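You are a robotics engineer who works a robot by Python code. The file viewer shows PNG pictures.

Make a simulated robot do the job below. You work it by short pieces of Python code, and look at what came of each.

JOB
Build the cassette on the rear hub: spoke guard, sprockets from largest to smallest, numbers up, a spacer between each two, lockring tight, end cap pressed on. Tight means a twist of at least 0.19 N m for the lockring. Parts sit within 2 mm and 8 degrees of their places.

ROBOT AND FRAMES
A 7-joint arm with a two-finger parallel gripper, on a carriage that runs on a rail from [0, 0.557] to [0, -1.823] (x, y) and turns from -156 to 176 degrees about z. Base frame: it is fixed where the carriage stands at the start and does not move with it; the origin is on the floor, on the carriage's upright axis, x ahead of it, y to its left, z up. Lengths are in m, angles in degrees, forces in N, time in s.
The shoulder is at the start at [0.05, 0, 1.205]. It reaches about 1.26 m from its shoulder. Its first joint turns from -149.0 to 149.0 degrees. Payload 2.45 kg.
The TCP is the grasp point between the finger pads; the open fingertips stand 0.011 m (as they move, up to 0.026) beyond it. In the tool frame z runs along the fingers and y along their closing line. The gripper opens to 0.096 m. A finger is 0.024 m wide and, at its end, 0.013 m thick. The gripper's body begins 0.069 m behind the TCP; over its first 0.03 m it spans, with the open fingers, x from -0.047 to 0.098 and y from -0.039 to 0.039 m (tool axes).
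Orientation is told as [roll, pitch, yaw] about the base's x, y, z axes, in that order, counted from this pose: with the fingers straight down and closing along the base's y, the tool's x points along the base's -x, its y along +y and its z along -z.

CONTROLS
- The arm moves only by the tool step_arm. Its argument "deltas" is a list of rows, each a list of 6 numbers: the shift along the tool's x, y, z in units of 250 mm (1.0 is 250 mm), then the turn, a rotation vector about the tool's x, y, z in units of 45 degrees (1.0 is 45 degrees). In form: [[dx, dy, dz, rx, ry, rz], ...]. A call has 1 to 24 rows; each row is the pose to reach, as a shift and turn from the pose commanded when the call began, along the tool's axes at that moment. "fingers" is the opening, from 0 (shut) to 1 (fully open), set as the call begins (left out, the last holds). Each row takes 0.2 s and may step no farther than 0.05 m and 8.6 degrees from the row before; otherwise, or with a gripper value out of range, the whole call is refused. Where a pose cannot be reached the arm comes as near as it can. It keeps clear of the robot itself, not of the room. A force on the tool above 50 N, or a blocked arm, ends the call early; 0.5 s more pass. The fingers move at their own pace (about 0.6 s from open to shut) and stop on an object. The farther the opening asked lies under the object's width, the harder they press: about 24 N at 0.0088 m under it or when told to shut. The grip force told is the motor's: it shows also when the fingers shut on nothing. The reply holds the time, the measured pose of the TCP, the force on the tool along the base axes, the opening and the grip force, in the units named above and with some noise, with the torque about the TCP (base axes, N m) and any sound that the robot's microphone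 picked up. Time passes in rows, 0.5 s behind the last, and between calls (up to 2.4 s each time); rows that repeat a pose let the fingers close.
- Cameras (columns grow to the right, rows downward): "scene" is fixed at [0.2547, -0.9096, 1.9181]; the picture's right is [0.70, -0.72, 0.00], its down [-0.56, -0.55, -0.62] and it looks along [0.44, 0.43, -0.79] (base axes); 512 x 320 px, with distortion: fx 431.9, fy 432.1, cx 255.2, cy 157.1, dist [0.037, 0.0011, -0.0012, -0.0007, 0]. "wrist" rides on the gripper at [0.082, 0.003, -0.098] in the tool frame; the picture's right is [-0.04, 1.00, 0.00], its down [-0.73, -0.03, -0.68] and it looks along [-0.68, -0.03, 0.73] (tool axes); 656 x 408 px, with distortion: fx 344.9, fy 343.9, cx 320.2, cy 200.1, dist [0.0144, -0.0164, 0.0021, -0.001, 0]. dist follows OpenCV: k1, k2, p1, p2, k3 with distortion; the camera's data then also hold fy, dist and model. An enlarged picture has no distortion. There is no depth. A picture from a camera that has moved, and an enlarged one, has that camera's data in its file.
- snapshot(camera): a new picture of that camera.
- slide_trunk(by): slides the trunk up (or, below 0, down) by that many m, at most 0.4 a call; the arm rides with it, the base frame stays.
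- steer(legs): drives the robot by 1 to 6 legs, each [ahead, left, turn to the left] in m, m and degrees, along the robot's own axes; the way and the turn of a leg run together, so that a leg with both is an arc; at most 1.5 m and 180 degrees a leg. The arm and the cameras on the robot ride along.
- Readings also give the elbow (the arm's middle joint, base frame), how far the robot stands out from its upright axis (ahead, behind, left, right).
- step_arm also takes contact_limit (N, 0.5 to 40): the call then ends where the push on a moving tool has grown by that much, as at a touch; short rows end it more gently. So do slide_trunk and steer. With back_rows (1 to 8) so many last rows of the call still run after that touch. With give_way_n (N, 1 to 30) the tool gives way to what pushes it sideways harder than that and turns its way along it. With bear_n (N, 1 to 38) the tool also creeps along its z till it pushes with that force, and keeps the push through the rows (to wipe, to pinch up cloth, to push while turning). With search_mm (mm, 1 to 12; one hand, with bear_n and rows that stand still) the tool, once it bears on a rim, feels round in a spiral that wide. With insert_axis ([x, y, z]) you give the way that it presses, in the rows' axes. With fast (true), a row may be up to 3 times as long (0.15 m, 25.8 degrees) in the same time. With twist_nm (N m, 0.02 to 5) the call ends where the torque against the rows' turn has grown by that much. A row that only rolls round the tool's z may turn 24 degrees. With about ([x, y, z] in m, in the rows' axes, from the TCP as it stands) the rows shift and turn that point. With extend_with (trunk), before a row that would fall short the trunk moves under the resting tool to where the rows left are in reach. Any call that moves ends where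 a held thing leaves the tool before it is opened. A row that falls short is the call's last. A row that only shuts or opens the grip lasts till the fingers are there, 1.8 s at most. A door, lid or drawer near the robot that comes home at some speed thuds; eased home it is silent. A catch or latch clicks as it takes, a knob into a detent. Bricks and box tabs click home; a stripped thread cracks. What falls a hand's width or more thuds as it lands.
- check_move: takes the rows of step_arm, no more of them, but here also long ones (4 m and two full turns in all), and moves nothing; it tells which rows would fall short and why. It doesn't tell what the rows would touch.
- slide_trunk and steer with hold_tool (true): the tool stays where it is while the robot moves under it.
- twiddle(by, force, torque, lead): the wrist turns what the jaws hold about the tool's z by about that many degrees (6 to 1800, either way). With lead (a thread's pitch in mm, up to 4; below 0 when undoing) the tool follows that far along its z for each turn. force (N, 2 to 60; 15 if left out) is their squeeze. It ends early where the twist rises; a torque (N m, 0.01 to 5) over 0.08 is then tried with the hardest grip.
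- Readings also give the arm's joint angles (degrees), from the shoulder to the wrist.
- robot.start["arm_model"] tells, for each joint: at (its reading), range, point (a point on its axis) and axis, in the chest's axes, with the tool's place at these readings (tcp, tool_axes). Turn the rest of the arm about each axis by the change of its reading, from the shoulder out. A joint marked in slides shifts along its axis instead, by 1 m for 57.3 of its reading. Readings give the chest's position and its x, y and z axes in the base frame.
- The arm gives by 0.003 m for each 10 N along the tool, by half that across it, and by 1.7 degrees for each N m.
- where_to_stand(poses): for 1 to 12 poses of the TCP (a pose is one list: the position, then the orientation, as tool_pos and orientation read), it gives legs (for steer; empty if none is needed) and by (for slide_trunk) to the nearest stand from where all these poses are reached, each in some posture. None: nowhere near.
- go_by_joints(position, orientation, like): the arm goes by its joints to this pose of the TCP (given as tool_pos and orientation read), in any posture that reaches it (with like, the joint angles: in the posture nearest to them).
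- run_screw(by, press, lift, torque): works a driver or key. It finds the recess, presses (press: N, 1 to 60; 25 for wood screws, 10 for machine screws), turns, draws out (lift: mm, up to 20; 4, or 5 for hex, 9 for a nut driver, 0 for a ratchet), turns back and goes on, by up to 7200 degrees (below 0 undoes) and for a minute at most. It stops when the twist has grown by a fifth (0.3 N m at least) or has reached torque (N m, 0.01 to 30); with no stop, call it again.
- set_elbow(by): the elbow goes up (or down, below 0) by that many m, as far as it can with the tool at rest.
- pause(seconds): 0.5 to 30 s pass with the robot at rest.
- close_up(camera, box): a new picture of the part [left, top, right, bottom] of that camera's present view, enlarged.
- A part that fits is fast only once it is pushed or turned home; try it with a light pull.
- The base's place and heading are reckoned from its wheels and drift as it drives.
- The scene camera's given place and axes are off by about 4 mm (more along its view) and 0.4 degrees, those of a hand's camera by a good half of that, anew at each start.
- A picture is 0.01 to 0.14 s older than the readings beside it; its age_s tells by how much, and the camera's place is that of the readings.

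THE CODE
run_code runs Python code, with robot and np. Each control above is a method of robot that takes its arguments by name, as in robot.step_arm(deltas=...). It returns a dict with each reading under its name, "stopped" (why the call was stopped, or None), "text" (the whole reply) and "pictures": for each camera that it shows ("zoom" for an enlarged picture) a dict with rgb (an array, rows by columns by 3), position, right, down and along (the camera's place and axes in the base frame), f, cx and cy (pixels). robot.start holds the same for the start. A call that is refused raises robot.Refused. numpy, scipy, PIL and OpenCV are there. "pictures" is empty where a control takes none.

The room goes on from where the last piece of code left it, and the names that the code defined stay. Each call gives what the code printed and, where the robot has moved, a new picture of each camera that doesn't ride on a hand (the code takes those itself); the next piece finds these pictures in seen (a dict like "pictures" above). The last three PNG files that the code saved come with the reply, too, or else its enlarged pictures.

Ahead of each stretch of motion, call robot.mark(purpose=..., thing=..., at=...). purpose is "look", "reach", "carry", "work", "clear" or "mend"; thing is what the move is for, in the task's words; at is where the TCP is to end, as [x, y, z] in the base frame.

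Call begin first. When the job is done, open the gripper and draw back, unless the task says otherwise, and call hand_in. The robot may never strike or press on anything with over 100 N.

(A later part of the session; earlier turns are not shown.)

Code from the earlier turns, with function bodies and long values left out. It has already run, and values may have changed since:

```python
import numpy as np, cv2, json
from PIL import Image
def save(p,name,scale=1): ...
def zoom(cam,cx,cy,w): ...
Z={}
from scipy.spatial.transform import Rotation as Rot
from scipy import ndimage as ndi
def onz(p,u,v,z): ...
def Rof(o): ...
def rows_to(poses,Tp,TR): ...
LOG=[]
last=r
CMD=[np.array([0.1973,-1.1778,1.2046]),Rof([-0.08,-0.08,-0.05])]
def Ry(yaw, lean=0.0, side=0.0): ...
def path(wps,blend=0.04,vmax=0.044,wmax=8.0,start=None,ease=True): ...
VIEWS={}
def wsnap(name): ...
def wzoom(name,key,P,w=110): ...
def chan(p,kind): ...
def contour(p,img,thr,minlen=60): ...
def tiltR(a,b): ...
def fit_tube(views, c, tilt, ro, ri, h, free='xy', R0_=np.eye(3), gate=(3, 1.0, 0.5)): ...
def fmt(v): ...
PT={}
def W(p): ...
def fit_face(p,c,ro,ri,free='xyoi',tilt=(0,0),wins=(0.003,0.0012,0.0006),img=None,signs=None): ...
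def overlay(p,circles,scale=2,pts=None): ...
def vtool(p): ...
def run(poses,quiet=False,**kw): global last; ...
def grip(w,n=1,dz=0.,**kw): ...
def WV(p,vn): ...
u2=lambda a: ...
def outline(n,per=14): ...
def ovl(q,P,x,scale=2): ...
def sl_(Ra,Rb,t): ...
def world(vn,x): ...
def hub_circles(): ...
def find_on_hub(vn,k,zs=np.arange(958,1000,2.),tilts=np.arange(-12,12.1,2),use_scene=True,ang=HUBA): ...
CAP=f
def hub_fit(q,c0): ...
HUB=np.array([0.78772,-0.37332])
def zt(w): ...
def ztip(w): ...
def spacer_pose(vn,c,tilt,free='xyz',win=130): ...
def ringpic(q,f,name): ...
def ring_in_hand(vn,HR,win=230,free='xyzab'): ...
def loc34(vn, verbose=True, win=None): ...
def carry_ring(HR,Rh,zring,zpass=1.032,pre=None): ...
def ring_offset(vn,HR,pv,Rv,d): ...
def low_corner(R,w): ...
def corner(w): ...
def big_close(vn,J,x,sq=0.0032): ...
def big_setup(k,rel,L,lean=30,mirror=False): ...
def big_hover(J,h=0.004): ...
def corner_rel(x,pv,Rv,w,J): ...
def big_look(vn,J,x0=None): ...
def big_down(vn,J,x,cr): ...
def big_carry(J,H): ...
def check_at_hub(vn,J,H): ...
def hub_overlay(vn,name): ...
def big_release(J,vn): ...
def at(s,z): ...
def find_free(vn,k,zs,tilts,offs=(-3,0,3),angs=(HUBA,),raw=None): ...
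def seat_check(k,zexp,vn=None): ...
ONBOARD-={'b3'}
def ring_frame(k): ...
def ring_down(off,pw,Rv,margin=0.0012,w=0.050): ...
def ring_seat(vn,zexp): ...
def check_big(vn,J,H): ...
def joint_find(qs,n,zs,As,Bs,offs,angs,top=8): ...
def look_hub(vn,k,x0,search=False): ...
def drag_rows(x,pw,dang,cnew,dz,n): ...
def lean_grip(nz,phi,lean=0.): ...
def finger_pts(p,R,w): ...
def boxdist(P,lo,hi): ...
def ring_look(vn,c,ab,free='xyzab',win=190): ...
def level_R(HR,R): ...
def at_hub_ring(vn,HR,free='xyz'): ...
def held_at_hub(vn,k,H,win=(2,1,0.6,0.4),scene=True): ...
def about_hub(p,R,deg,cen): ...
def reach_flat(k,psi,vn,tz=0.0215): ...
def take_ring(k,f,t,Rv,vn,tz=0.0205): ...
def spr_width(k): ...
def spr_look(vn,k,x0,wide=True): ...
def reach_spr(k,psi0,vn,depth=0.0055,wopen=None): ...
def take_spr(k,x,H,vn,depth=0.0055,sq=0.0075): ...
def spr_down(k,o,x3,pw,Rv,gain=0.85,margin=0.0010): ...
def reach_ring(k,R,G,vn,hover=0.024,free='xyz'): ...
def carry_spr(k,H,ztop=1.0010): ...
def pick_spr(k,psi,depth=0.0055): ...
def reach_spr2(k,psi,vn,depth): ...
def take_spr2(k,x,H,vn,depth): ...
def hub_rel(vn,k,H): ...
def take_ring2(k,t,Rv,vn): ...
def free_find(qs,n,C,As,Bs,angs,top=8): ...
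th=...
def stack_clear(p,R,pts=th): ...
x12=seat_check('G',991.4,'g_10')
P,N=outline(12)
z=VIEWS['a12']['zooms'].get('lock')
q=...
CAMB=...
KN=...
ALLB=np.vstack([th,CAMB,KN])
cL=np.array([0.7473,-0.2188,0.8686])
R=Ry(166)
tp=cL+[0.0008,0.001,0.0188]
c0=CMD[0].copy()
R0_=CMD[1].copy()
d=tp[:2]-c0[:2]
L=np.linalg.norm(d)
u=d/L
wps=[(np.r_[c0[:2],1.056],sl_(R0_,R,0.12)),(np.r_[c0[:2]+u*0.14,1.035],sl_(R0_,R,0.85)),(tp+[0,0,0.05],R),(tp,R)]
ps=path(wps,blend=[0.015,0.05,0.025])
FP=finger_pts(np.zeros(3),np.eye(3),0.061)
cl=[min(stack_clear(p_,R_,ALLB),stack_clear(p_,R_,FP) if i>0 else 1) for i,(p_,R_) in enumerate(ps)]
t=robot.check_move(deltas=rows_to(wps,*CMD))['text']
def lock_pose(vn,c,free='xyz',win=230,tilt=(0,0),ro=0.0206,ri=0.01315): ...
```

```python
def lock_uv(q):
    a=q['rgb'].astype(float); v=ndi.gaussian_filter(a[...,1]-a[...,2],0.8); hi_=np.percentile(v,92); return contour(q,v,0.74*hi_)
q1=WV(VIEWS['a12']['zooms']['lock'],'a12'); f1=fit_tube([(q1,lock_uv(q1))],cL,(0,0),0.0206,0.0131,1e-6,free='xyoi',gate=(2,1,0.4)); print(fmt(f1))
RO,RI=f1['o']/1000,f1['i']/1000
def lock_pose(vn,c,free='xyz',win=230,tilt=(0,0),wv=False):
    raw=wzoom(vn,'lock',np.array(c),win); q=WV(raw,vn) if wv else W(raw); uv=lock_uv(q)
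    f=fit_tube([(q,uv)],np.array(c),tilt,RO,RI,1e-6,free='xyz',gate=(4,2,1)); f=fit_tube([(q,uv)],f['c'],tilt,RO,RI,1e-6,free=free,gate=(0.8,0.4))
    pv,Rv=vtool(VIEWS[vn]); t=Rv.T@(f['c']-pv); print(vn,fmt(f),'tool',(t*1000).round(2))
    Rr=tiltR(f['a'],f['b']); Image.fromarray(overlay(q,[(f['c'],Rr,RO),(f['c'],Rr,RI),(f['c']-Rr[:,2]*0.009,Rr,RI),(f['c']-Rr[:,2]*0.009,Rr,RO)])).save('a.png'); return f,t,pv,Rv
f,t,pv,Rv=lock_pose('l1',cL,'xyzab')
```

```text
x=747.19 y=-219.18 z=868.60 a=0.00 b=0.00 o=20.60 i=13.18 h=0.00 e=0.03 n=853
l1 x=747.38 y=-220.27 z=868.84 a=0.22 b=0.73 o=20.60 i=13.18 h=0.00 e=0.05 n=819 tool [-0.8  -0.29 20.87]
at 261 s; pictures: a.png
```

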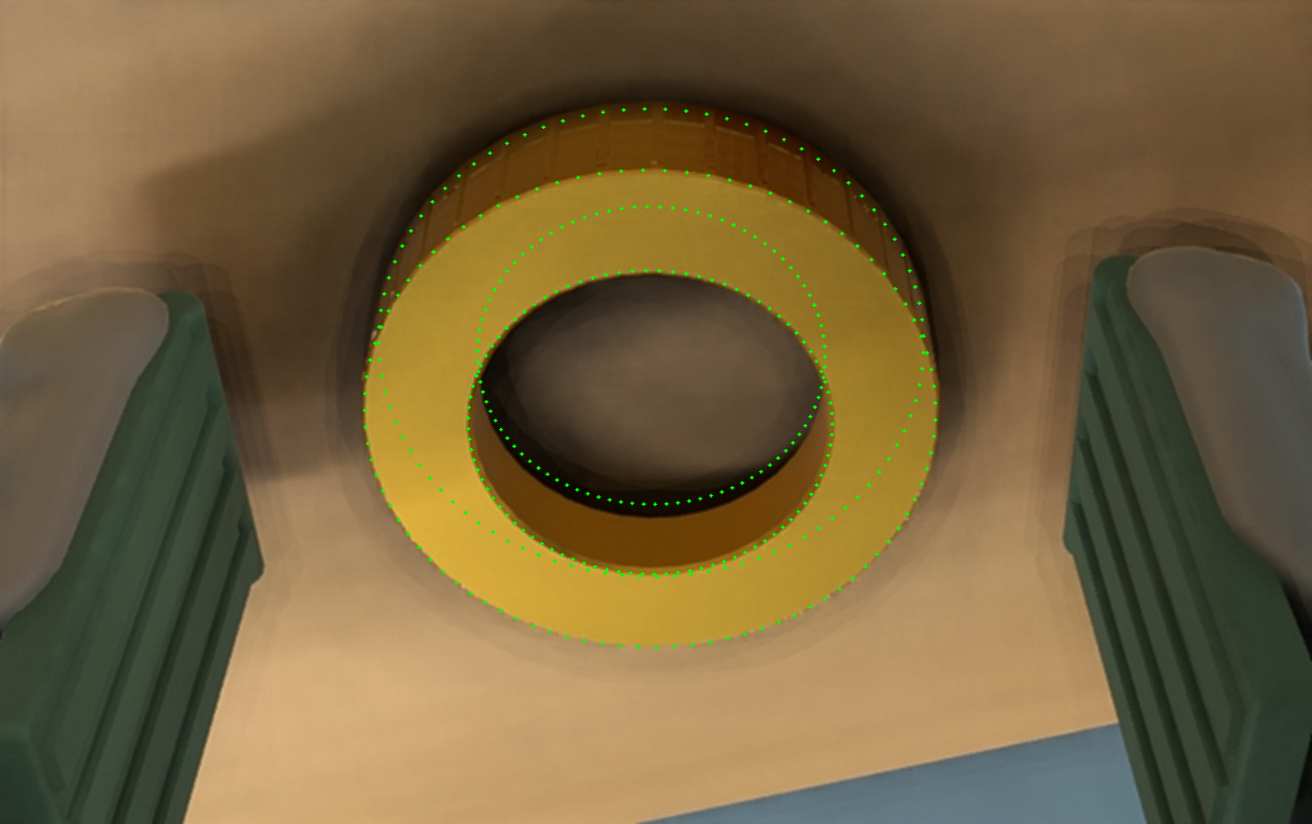

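```python
r=run([(CMD[0]+CMD[1]@np.array([-0.0005,-0.0002,0.0017]),CMD[1].copy())])
wsnap('l2'); f,t,pv,Rv=lock_pose('l2',f['c'])
if 0.0165<t[2]<0.020:
    r=grip(0.0325); wsnap('l3'); f,t,pv,Rv=lock_pose('l3',f['c'],'xyzab'); HL=(t,Rv.T@tiltR(f['a'],f['b'])[:,2])
```

```text
stopped: None | clock: 261.8 | tool_pos: [0.7489, -0.2198, 0.8867] | orientation: [0.1, 0.1, 165.6] | wrist_force: [-0.2, 0.7, 0.4] | moment: [0.0, -0.01, 0.0] | opening: 0.0608 | grip_force: 0.1
   meas-cmd mm [ 1.2 -2.3  1. ] deg [-0.12 -0.07 -0.4 ]
l2 x=747.76 y=-219.76 z=869.59 a=0.00 b=0.00 o=20.60 i=13.18 h=0.00 e=0.07 n=806 tool [-0.32 -0.31 18.08]
stopped: None | clock: 262.6 | tool_pos: [0.7475, -0.2191, 0.8872] | orientation: [0.1, 0.1, 165.6] | wrist_force: [0.1, -0.7, 1.0] | moment: [0.05, 0.01, -0.02] | opening: 0.0403 | grip_force: 19.4
   meas-cmd mm [-0.2 -1.6  1.5] deg [-0.12 -0.07 -0.4 ]
   TEXT ['mean force: [-0.07, -0.06, 1.11]']
l3 x=745.39 y=-219.31 z=865.89 a=0.31 b=2.14 o=20.60 i=13.18 h=0.00 e=0.09 n=686 tool [-0.91 -0.12 20.18]
at 263 s; pictures: scene, a.png
```

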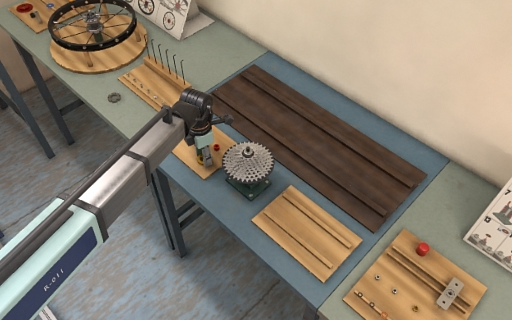

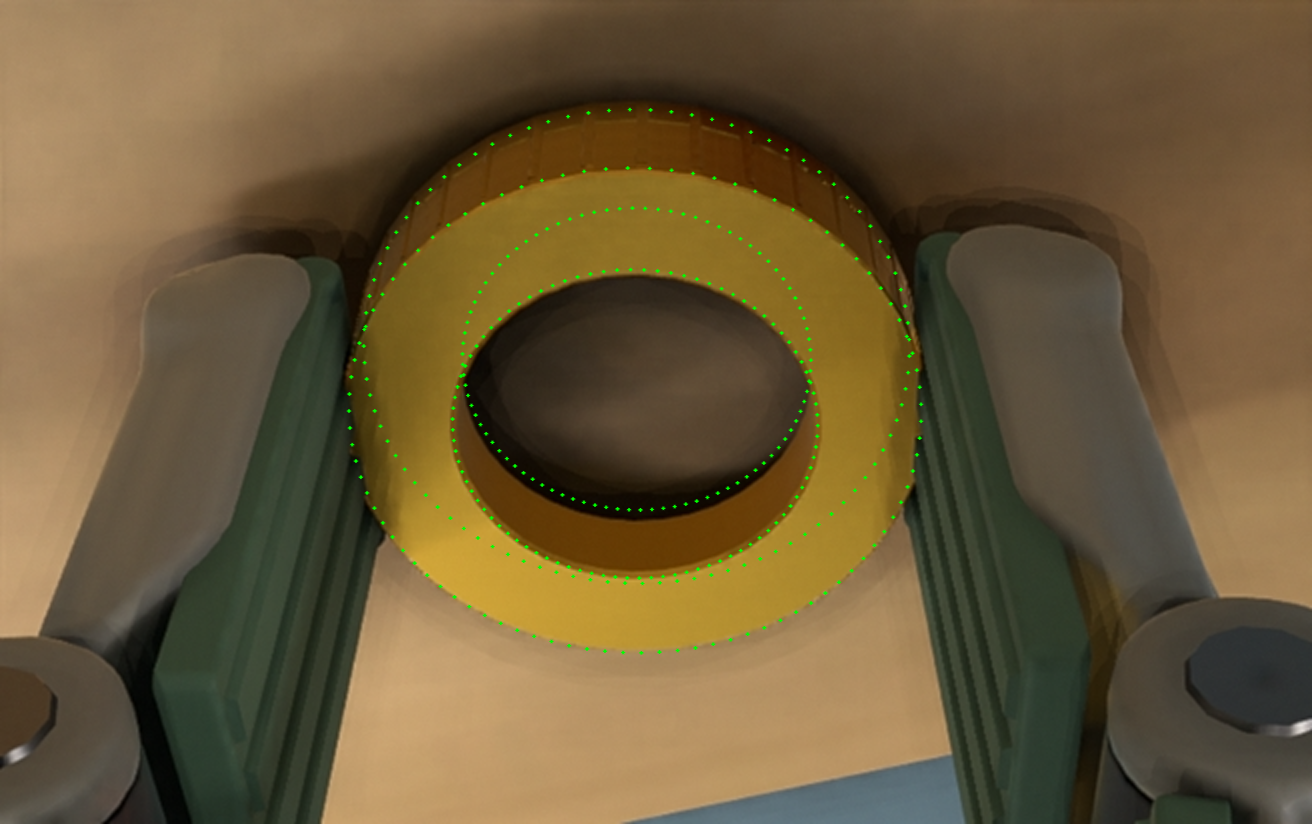

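```python
def lock_pose2(vn,c,free='xyz',win=230,tilt=(0,0),wv=False,ro=None,ri=None):
    ro=ro or RO; ri=ri or RI
    raw=wzoom(vn,'lock',np.array(c),win); q=WV(raw,vn) if wv else W(raw); a=q['rgb'].astype(float); img=ndi.gaussian_filter(a[...,1]-a[...,2],0.8)
    f=fit_face(q,np.array(c),ro,ri,free='xy',tilt=tilt,wins=(0.002,0.001),img=img,signs=(-1,1))
    f=fit_face(q,f['c'],ro,ri,free=free,tilt=tilt,wins=(0.001,0.0006,0.0005),img=img,signs=(-1,1))
    pv,Rv=vtool(VIEWS[vn]); t=Rv.T@(f['c']-pv); print(vn,fmt(f),'tool',(t*1000).round(2))
    Rr=tiltR(f['a'],f['b']); Image.fromarray(overlay(q,[(f['c'],Rr,f['o']/1000),(f['c'],Rr,f['i']/1000),(f['c']-Rr[:,2]*0.01,Rr,RO)])).save('a.png'); return f,t,pv,Rv
a=q1['rgb'].astype(float); f1=fit_face(q1,f1['c'],RO,RI,img=ndi.gaussian_filter(a[...,1]-a[...,2],0.8),signs=(-1,1),wins=(0.001,0.0006)); print(fmt(f1)); RO,RI=f1['o']/1000,f1['i']/1000
f,t,pv,Rv=lock_pose2('l3',pv+Rv@np.array([-0.0003,0,0.0186]))
f_,_,_,_=lock_pose2('l3',f['c'],'xyzab')
HL=(t,Rv.T@np.array([0,0,1.]))
```

```text
x=747.22 y=-219.04 z=868.60 a=0.00 b=0.00 o=20.63 i=13.19 h=0.00 e=0.04 n=341
l3 x=745.68 y=-219.47 z=866.71 a=0.00 b=0.00 o=20.63 i=13.19 h=0.00 e=0.05 n=242 tool [-0.58 -0.04 19.36]
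l3 x=745.99 y=-219.52 z=867.13 a=-0.32 b=-0.29 o=20.63 i=13.19 h=0.00 e=0.05 n=260 tool [-0.27 -0.07 18.94]
at 263 s; pictures: a.png
```

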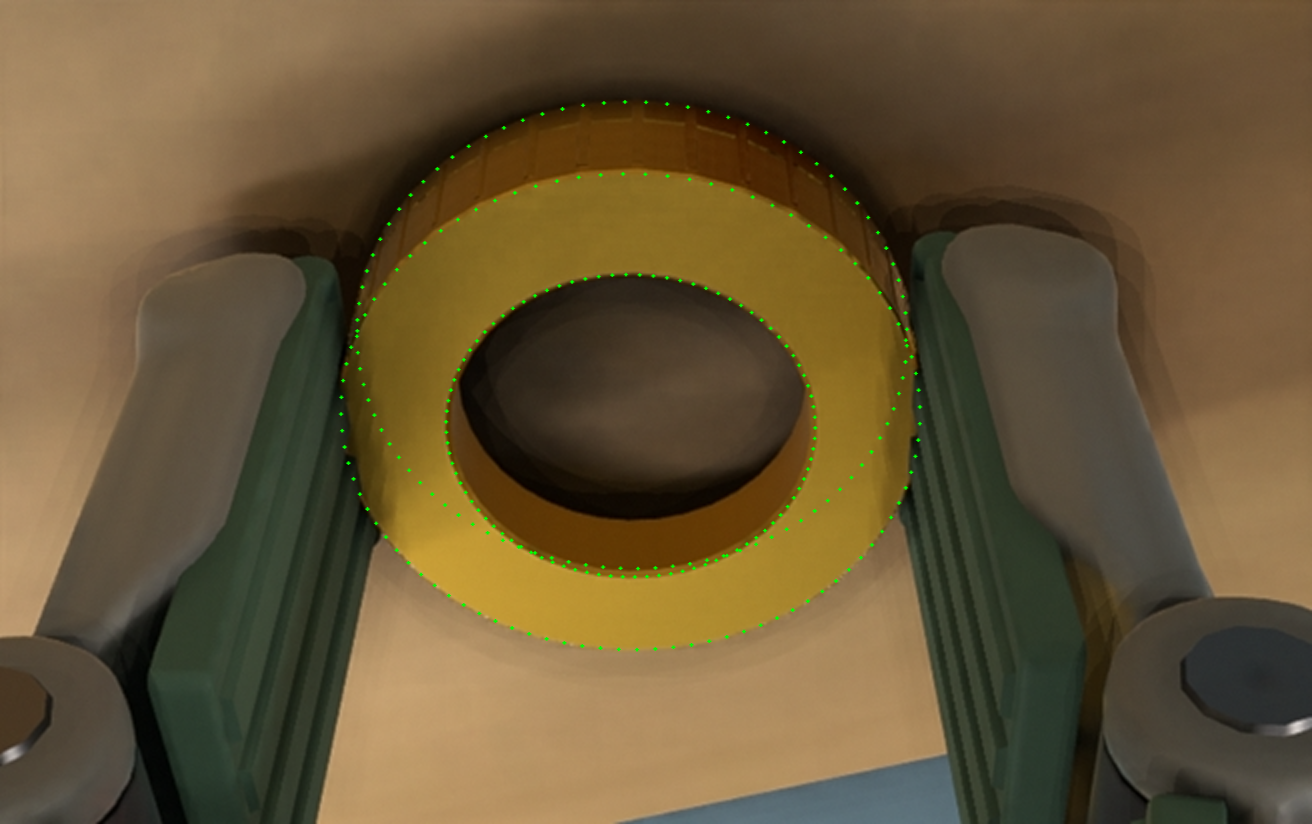

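```python
HL=(np.array([-0.00035,-0.00005,0.019]),np.array([0,0,-1.]))
Rh=Ry(167); tp=np.r_[HUB,1.0125]-Rh@HL[0]+[0.0005,0.0005,0]; c0=CMD[0].copy(); R0_=CMD[1].copy(); up=0.034
d=tp[:2]-c0[:2]; L=np.linalg.norm(d); u=d/L
wps=[(c0+[0,0,0.08],R0_),(np.r_[c0[:2]+u*0.05,tp[2]+up],Rh),(tp+[0,0,up],Rh),(tp,Rh)]
ps=path(wps,blend=[0.04,0.055,0.02]); FP=np.vstack([finger_pts(np.zeros(3),np.eye(3),0.0403),HL[0]+[0,0,0.01]+0.0206*np.array([u2(a) for a in range(0,360,15)])])
print([round(stack_clear(p_,R_,ALLB)*1000) for p_,R_ in ps],[round(stack_clear(p_,R_,FP)*1000) for p_,R_ in ps])
t=robot.check_move(deltas=rows_to(wps,*CMD))['text']; print(t)
def lock_at_hub(vn,zs=None):
    p=wsnap(vn); pv,Rv=vtool(p); d,i=loc34(vn); pw=pv+d[:3]/1000
    f,t,_,_=lock_pose2(vn,pv+Rv@HL[0],'xyzab'); c=f['c']*1000+d[:3]; c2=(pw+Rv@HL[0])*1000
    print('  ring',c.round(2),'offset',(c[:2]-HUB*1000).round(2),'pred',c2.round(2),(c2[:2]-HUB*1000).round(2),'true-cmd',((pw-CMD[0])*1000).round(2)); return c,c2,pw,Rv
if min(stack_clear(p_,R_,ALLB) for p_,R_ in ps)>0.012 and t.startswith('every'):
    robot.mark(purpose='carry',thing='lockring',at=(tp-[0,0,0.009]).tolist()); ONBOARD.discard('lock')
    r=run(ps)
    if not r['stopped']: c,c2,pw,Rv=lock_at_hub('l4'); hub_overlay('l4','b.png'); print([l for l in last['text'].split('\n') if 'joint' in l])
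```

```text
[27, 26, 44, 51, 54, 58, 58, 39, 24] [76, 52, 40, 49, 43, 24, 19, 2, 2]
every row is in reach
stopped: None | clock: 265.0 | tool_pos: [0.7874, -0.3746, 1.0323] | orientation: [0.0, 0.3, 166.7] | wrist_force: [-0.2, -0.2, -1.0] | moment: [-0.04, -0.01, 0.02] | opening: 0.0403 | grip_force: 18.8
   meas-cmd mm [-1.1 -1.7  0.8] deg [-0.07 -0.29 -0.3 ]
l4 loc34 [-0.98 -0.12 -0.09] yaw 0.03 {'e': 0.04, 'n': 229, 'of': 476, 'grow': 0.202}
l4 x=787.84 y=-374.57 z=1013.50 a=-0.13 b=0.00 o=20.63 i=13.19 h=0.00 e=0.06 n=244 tool [-0.46 -0.11 19.26]
  ring [ 786.85 -374.69 1013.41] offset [-0.87 -1.37] pred [ 786.94 -374.77 1013.67] [-0.78 -1.45] true-cmd [-1.38 -1.96  1.17]
['joint angles: [-6.4, 93.4, 8.1, 8.1, -0.1, -93.1, -160.3]', "joints allow a turn about the tool's z of: [330.0, -10.0]"]
at 265 s; pictures: scene, a.png, b.png
```

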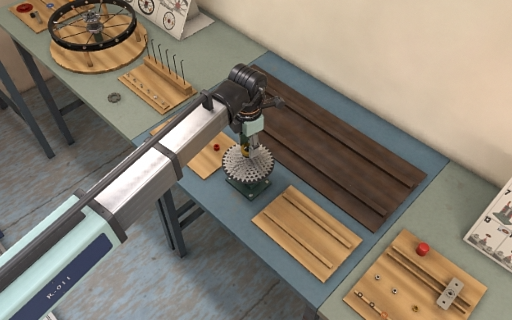

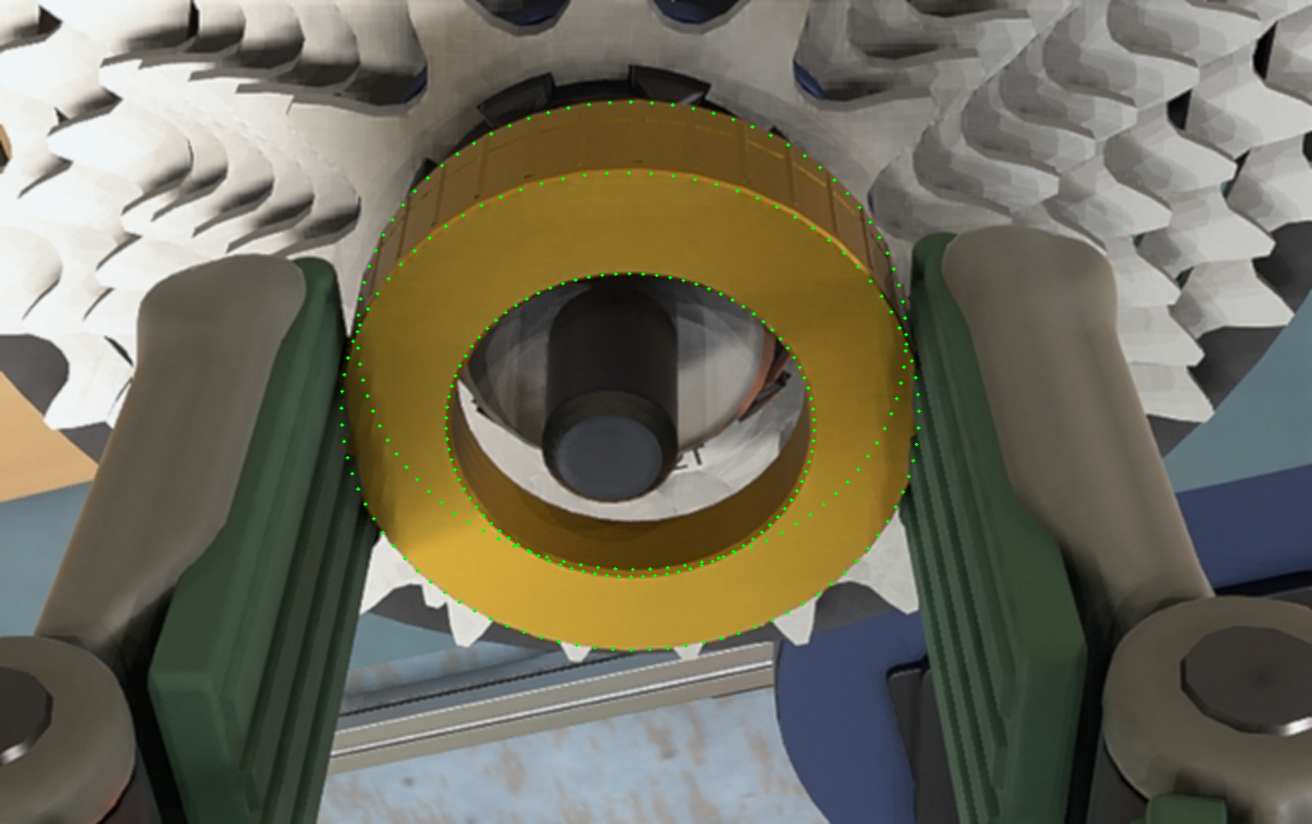

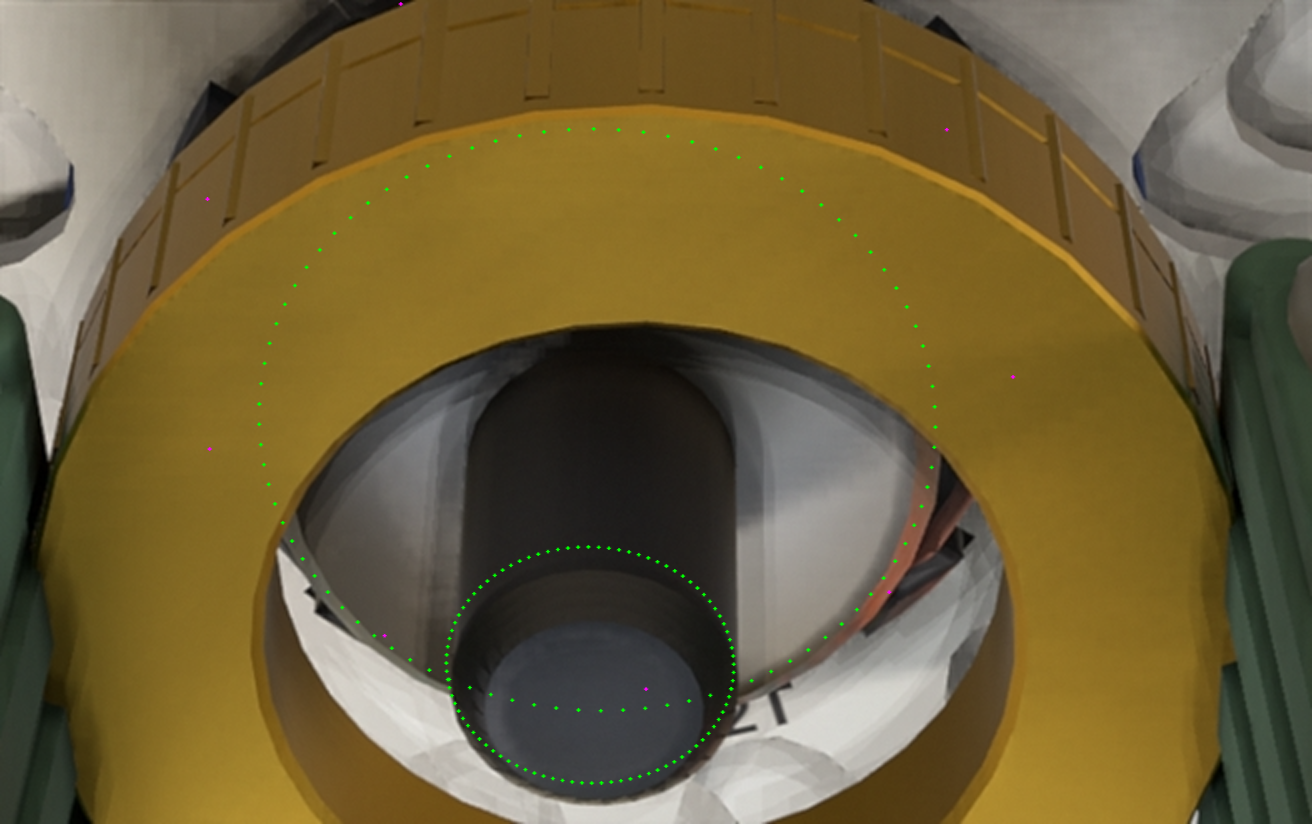

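```python
c0=CMD[0].copy(); R=CMD[1].copy(); sh=np.array([0.0005,0.0007,0]); p1=c0+sh+[0,0,-0.002]
r=run([(p1,R)]+path([(c0+sh+[0,0,-0.0125],R)],vmax=0.002,start=(p1,R),ease=False),contact_limit=4)
c,c2,pw,Rv=lock_at_hub('l5'); Z['t']=zoom('scene',249,152,44); save(Z['t'],'b.png',2)
```

```text
stopped: stopped in row 6: the force on the tool changed by as much as was asked; the commanded pose now lies on the row's line, as far along as the tool got | clock: 266.7 | tool_pos: [0.7881, -0.3741, 1.0254] | orientation: [0.0, 0.2, 166.7] | wrist_force: [0.2, -0.9, -0.1] | moment: [0.02, -0.02, 0.02] | opening: 0.0403 | grip_force: 18.4
   meas-cmd mm [-0.9 -1.9  0. ] deg [-0.05 -0.19 -0.3 ]
l5 loc34 [0.56 0.1  0.62] yaw 0.11 {'e': 0.053, 'n': 255, 'of': 476, 'grow': 0.195}
l5 x=786.93 y=-373.45 z=1004.70 a=-0.09 b=-0.15 o=20.63 i=13.19 h=0.00 e=0.06 n=245 tool [-0.05 -0.05 19.22]
  ring [ 787.49 -373.35 1005.32] offset [-0.23 -0.03] pred [ 787.19 -373.28 1005.54] [-0.53  0.04] true-cmd [-1.6  -1.17 -0.86]
at 267 s; pictures: scene, a.png, b.png
```

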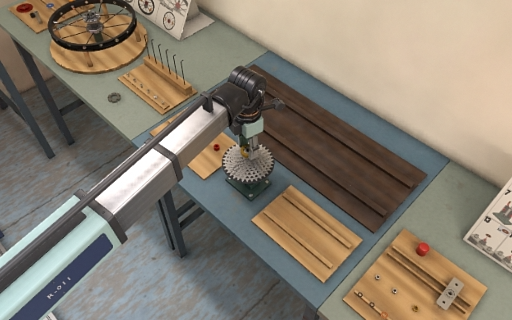

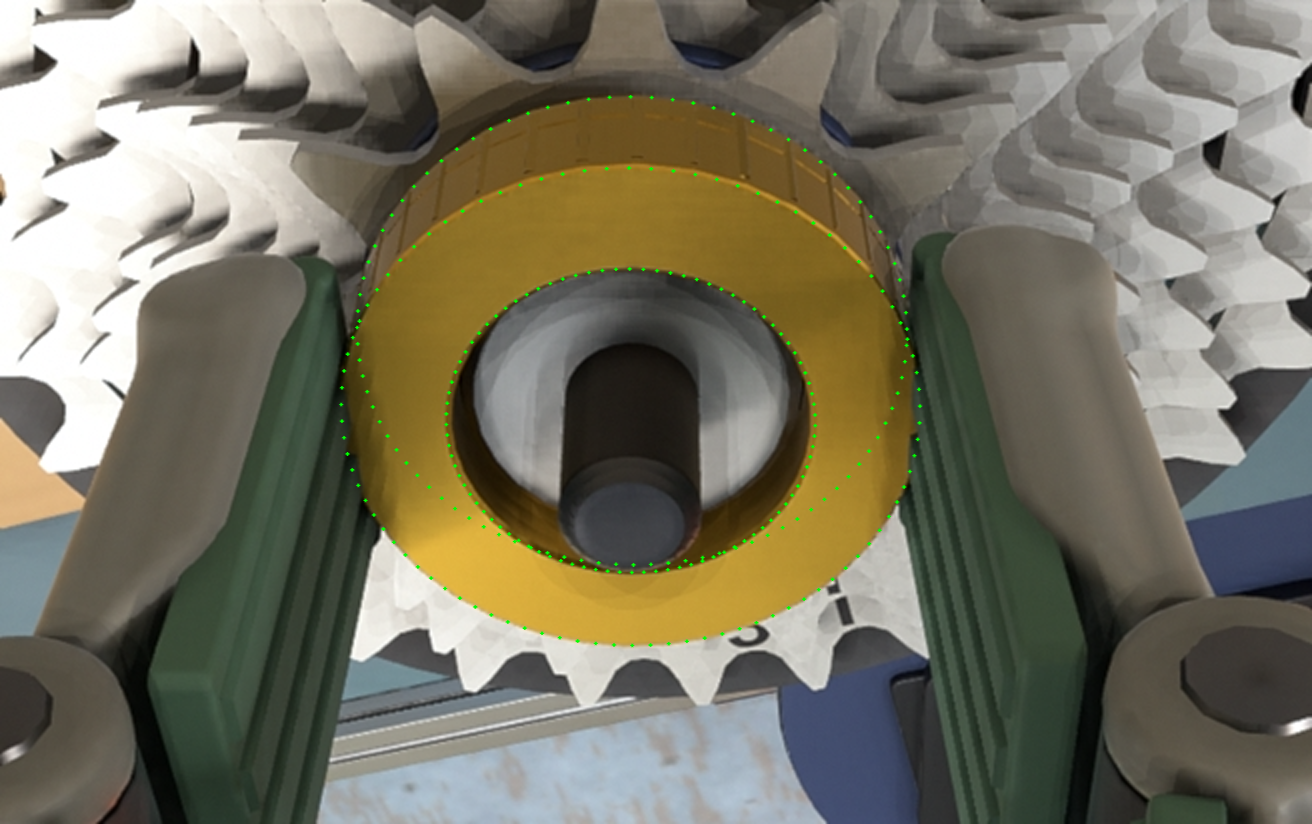

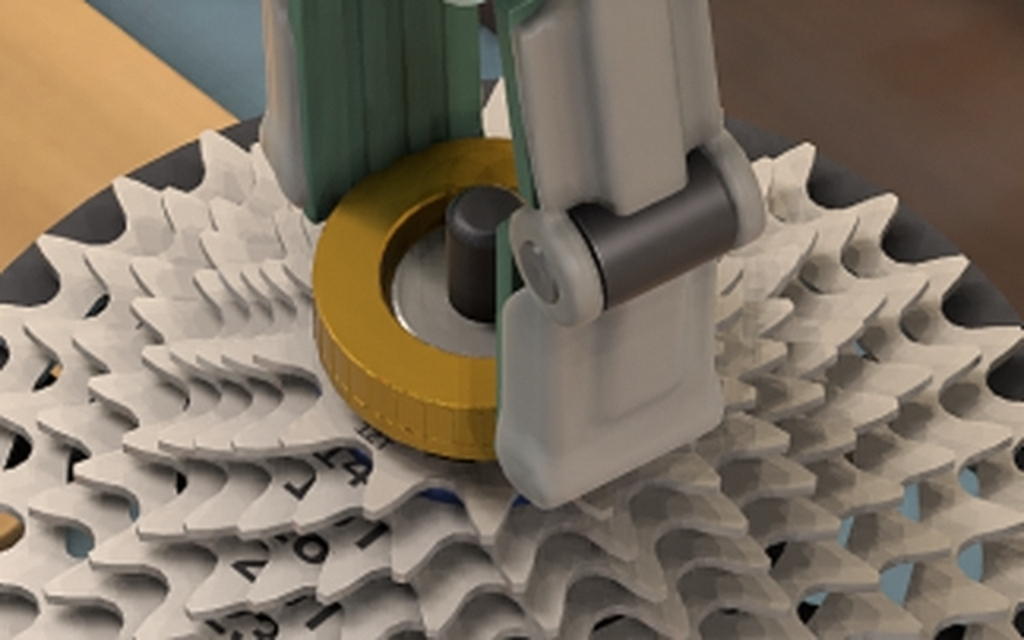

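```python
def turn_cw(steps,**kw):
    global last
    a=np.cumsum(steps); rows=[[0,0,0,0,0,float(x/45)] for x in a]; p0=np.array(last['tool_pos']); R0_=Rof(last['orientation'])
    r=robot.step_arm(deltas=rows,**kw); last=r; print(r['text'])
    mp,mR=np.array(r['tool_pos']),Rof(r['orientation'])
    CMD[0]=np.r_[CMD[0][:2],mp[2]]; CMD[1]=Ry(r['orientation'][2]) if r['stopped'] else CMD[1]@Rot.from_euler('z',a[-1],degrees=True).as_matrix()
    LOG.append(dict(cmd=CMD[0].copy(),cmdR=CMD[1].copy(),p=mp,R=mR,r={a:b for a,b in r.items() if a!='pictures'})); return r
robot.mark(purpose='work',thing='lockring',at=(CMD[0]-[0,0,0.004]).tolist())
r=turn_cw([8,14]+[17]*10+[10],bear_n=4,twist_nm=0.2)
c,c2,pw,Rv=lock_at_hub('l6'); Z['t']=zoom('scene',249,152,44); save(Z['t'],'b.png',2)
```

```text
clock: 269.9
tool_pos: [0.7882, -0.3732, 1.0228]
orientation: [-0.1, 0.2, -35.5]
wrist_force: [0.8, -0.5, 5.3]
moment: [-0.01, 0.04, 0.03]
opening: 0.0403
grip_force: 18.6
joint angles: [-6.5, 92.7, 8.2, 8.1, 0.0, -92.9, 42.0]
elbow: [0.689, -0.3858, 1.2335]
joints allow a turn about the tool's z of: [130.0, -210.0]
trunk travel left (down, up): [-0.71, 0.0]
robot x, y, heading: [-0.0039, -0.4557, 0.2]
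stands out: [0.836, 0.267, 1.224, 1.576]
chest position: [-0.001, -0.458, 1.2058]
chest axes: [[1.0, 0.0, 0.0003], [0.0, 1.0, 0.0], [-0.0003, 0.0, 1.0]]
l6 loc34 [ 0.17 -0.17  1.07] yaw 0.12 {'e': 0.049, 'n': 251, 'of': 476, 'grow': 0.203}
l6 x=787.58 y=-373.33 z=1003.25 a=-0.51 b=-0.63 o=20.63 i=13.19 h=0.00 e=0.06 n=230 tool [-0.18 -0.01 19.68]
  ring [ 787.75 -373.51 1004.32] offset [ 0.03 -0.19] pred [ 787.87 -373.63 1005.  ] [ 0.15 -0.31] true-cmd [-1.4  -1.15  1.2 ]
at 270 s; pictures: scene, a.png, b.png
```

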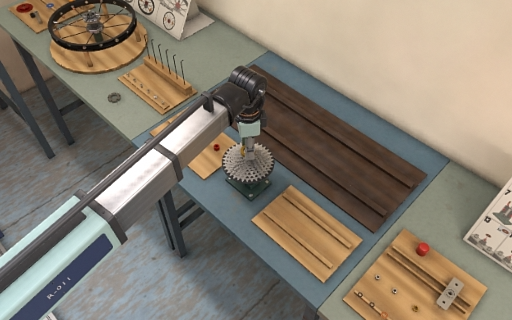

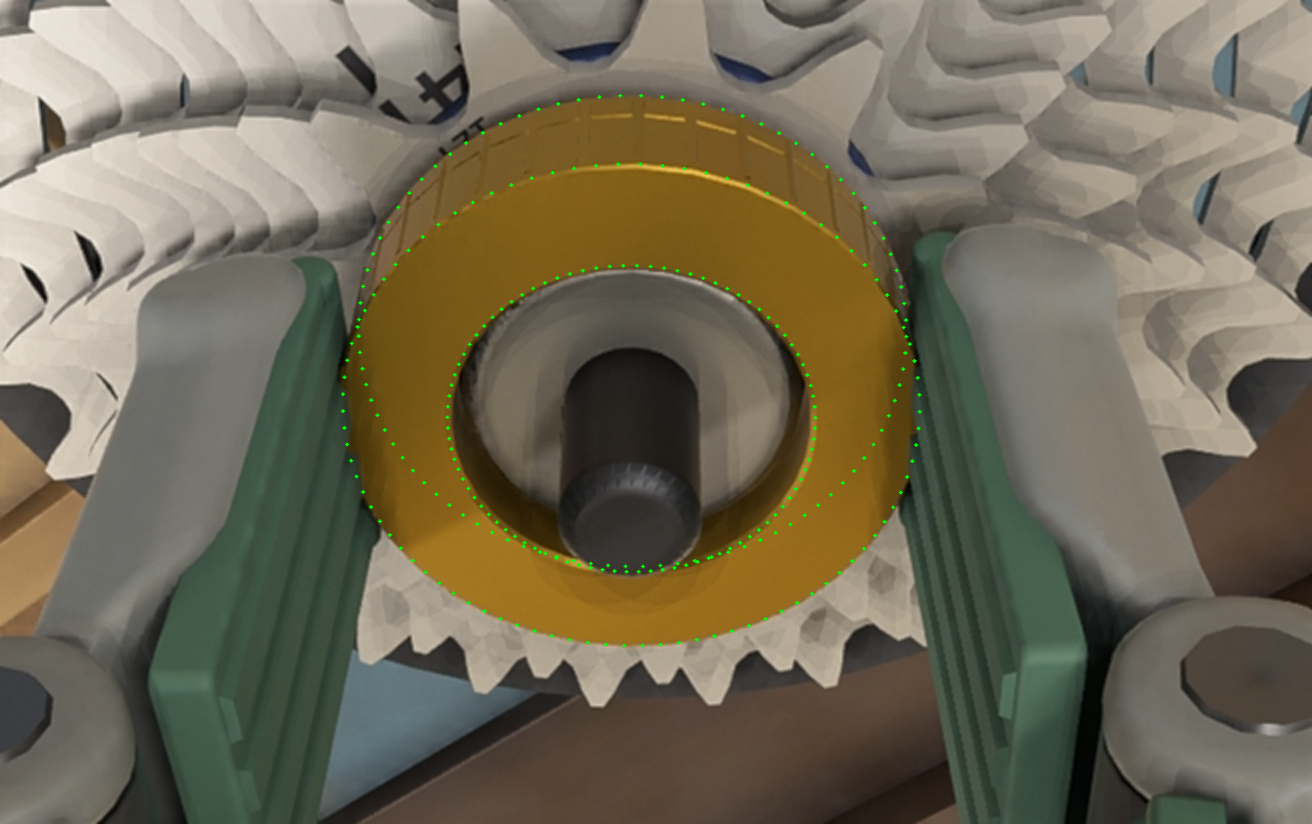

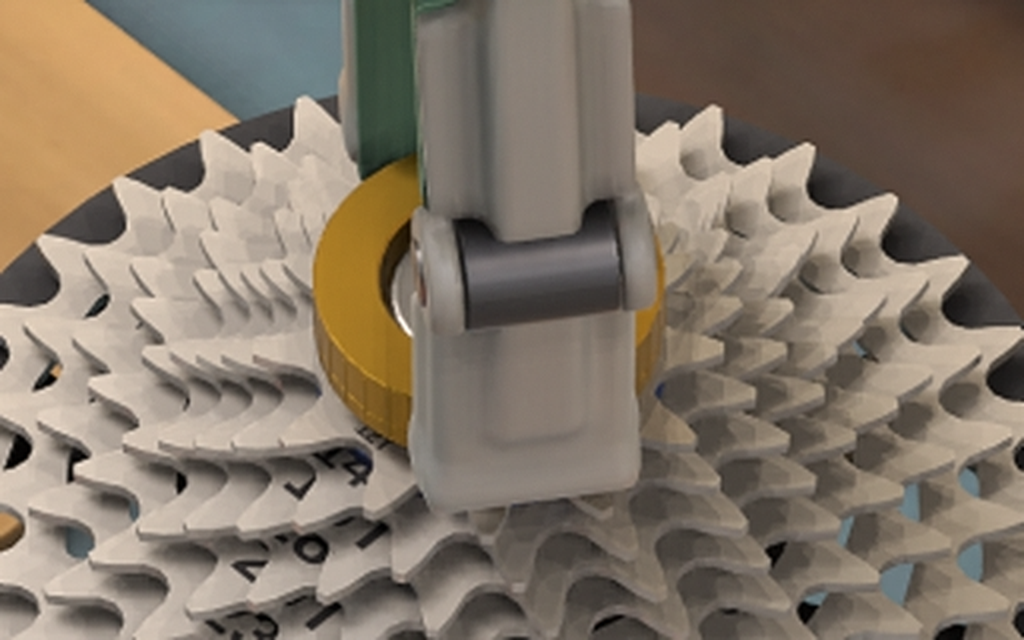

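```python
r=turn_cw([8]+[10]*11+[4],bear_n=4,twist_nm=0.25)
c,c2,pw,Rv=lock_at_hub('l7'); Z['t']=zoom('scene',249,152,44); save(Z['t'],'b.png',2)
```

```text
clock: 273.1
tool_pos: [0.7883, -0.3732, 1.0225]
orientation: [0.0, 0.0, -157.7]
wrist_force: [1.1, -0.7, 5.1]
moment: [-0.04, 0.02, 0.09]
opening: 0.0403
grip_force: 18.5
joint angles: [-6.5, 92.7, 8.2, 8.1, -0.1, -92.7, 164.1]
elbow: [0.69, -0.3865, 1.2328]
joints allow a turn about the tool's z of: [0.0, -330.0]
trunk travel left (down, up): [-0.71, 0.0]
robot x, y, heading: [-0.0039, -0.4557, 0.2]
stands out: [0.893, 0.267, 1.224, 1.576]
chest position: [-0.001, -0.458, 1.2058]
chest axes: [[1.0, 0.0, 0.0003], [0.0, 1.0, 0.0], [-0.0003, 0.0, 1.0]]
l7 loc34 [ 1.43 -0.04  1.3 ] yaw 0.02 {'e': 0.048, 'n': 265, 'of': 476, 'grow': 0.218}
l7 x=786.06 y=-373.23 z=1003.16 a=-0.30 b=-0.22 o=20.63 i=13.19 h=0.00 e=0.05 n=233 tool [-0.06 -0.08 19.21]
  ring [ 787.48 -373.28 1004.46] offset [-0.24  0.04] pred [ 787.23 -373.42 1004.68] [-0.49 -0.1 ] true-cmd [-1.47 -1.05  1.18]
at 273 s; pictures: scene, a.png, b.png
```

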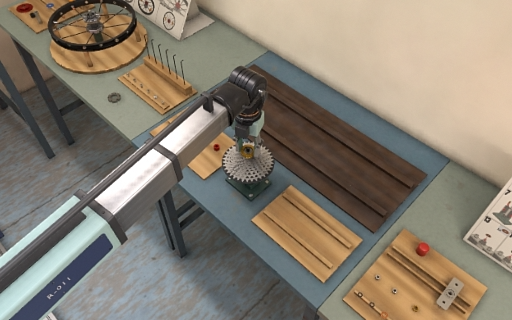

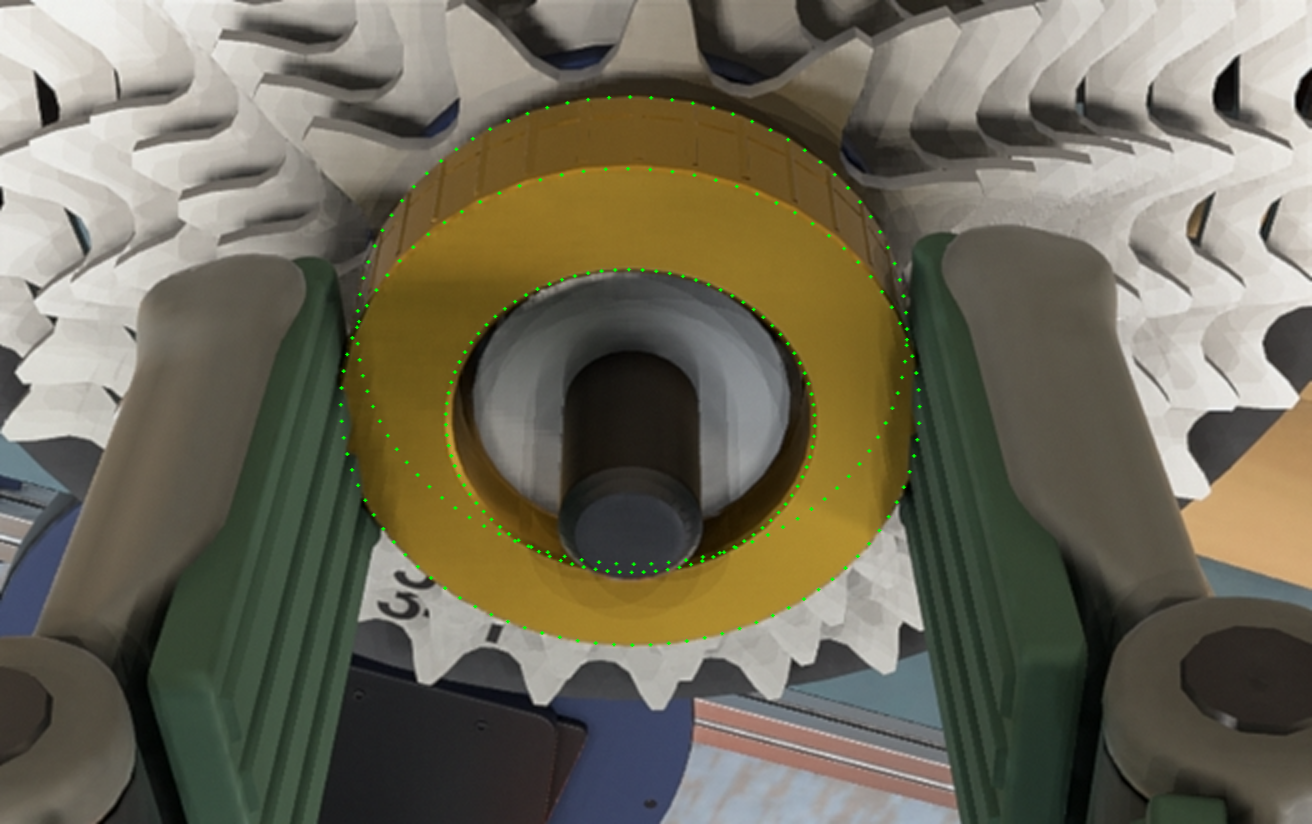

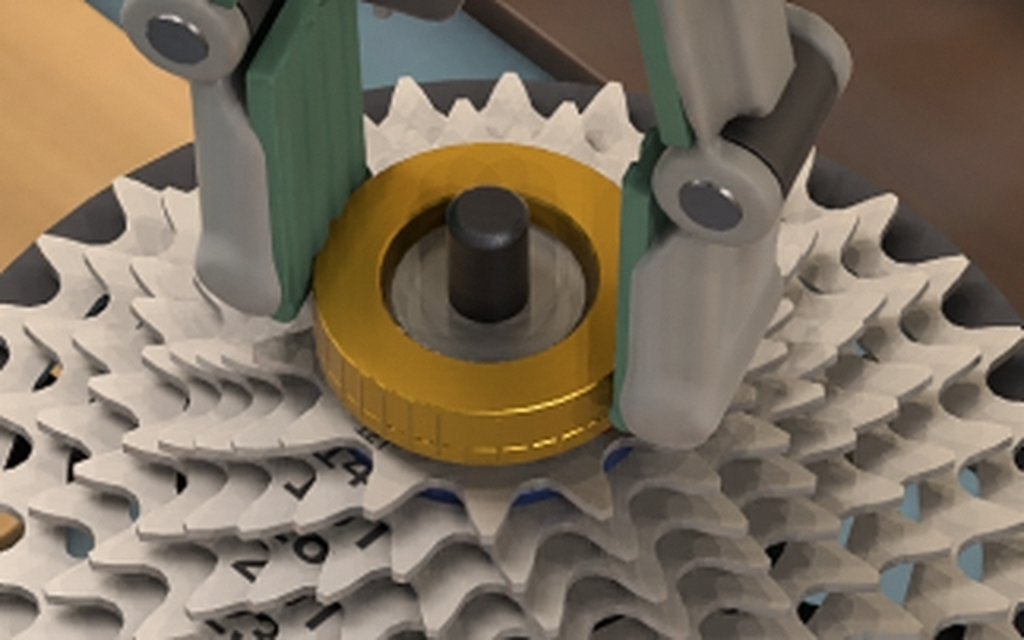

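```python
r=robot.twiddle(by=1300,force=15,torque=0.28,lead=1.0); last=r; print(r['stopped']); print(r['text'])
CMD[0]=np.array(r['tool_pos']); CMD[1]=Rof(r['orientation'])
c,c2,pw,Rv=lock_at_hub('l8'); Z['t']=zoom('scene',249,152,44); save(Z['t'],'b.png',2)
```

```text
the twist at the wrist rose to the torque asked for
clock: 334.4
tool_pos: [0.788, -0.373, 1.0224]
orientation: [-0.6, -0.8, 47.3]
wrist_force: [-0.3, -0.4, 0.4]
mean force: [-0.06, 0.09, -0.02]
moment: [-0.01, 0.0, -0.01]
opening: 0.0609
grip_force: 0.1
joint angles: [-6.5, 92.7, 8.0, 8.0, 0.0, -91.6, -40.8]
elbow: [0.6818, -0.3846, 1.2349]
trunk travel left (down, up): [-0.71, 0.0]
robot x, y, heading: [-0.0039, -0.4557, 0.2]
stands out: [0.831, 0.267, 1.224, 1.576]
chest position: [-0.0007, -0.458, 1.2058]
chest axes: [[1.0, 0.0, 0.0], [0.0, 1.0, 0.0], [0.0, 0.0, 1.0]]
fingers rolled: 746.0
strokes: 7
stopped: the twist at the wrist rose to the torque asked for
l8 loc34 [ 0.8   1.34 -1.23] yaw -0.0 {'e': 0.047, 'n': 242, 'of': 476, 'grow': 0.186}
l8 x=786.82 y=-374.54 z=1003.64 a=-0.21 b=0.27 o=20.63 i=13.19 h=0.00 e=0.05 n=253 tool [ 0.45 -0.05 21.13]
  ring [ 787.62 -373.2  1002.41] offset [-0.1   0.12] pred [ 788.12 -372.61 1004.55] [0.4  0.71] true-cmd [-0.52  0.15  1.14]
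at 334 s; pictures: scene, a.png, b.png
```

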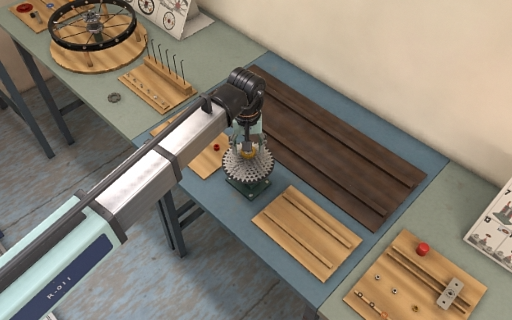

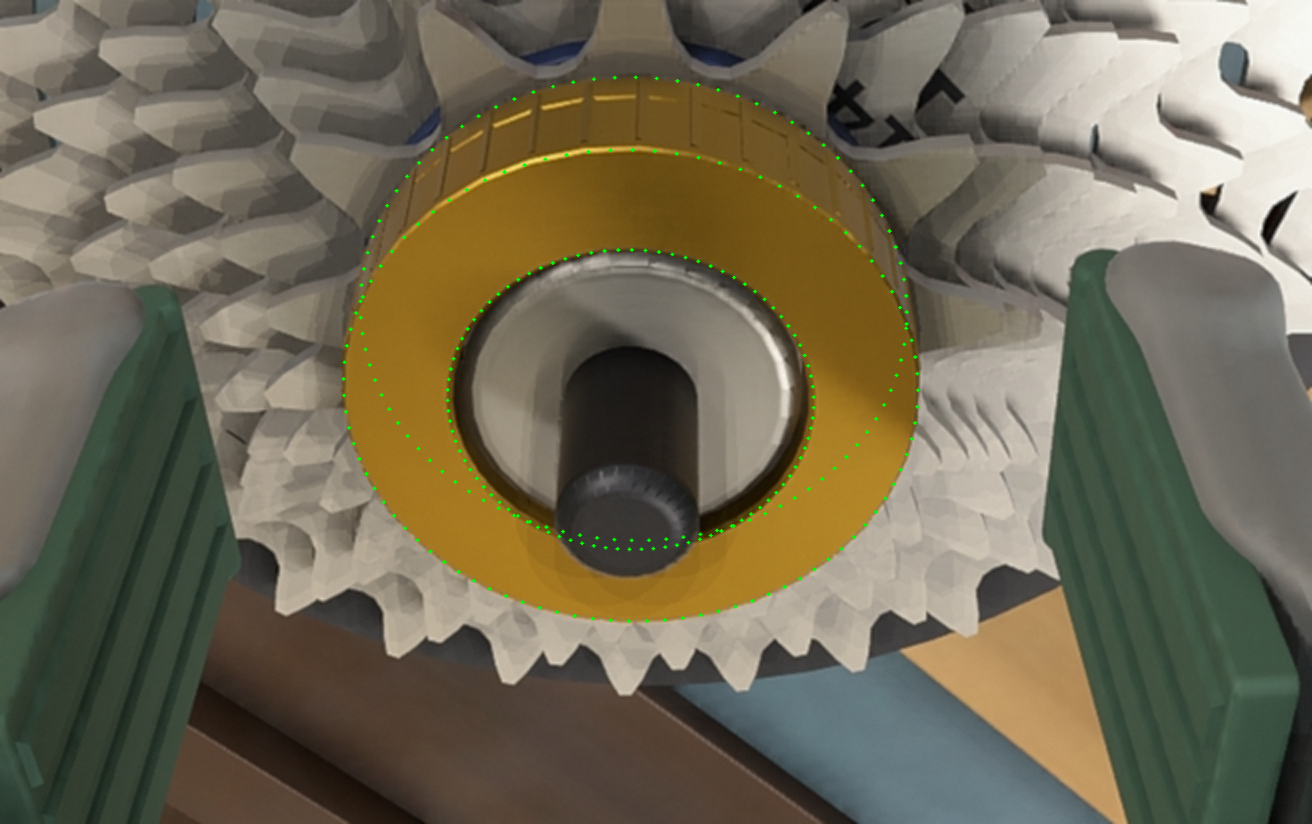

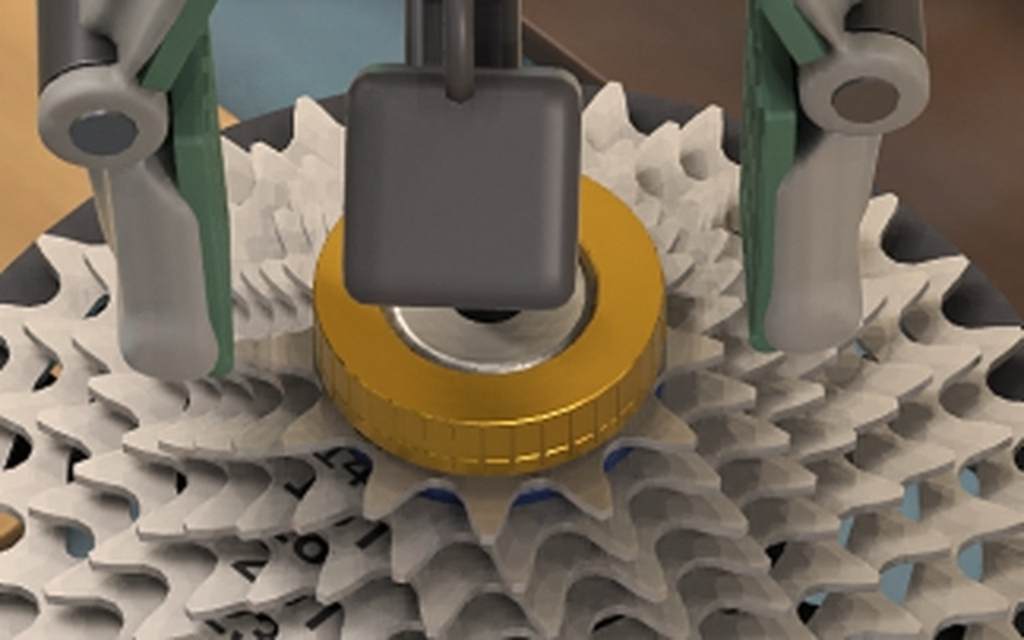

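```python
s=robot.snapshot(camera='scene')['pictures']['scene']; save(s,'s.png',2)
z=zoom('scene',230,148,86); save(z,'z.png',2)
p=wsnap('tight0'); save(p,'w.png',1.5)
```

```text
at 334 s; pictures: s.png, z.png, w.png
```

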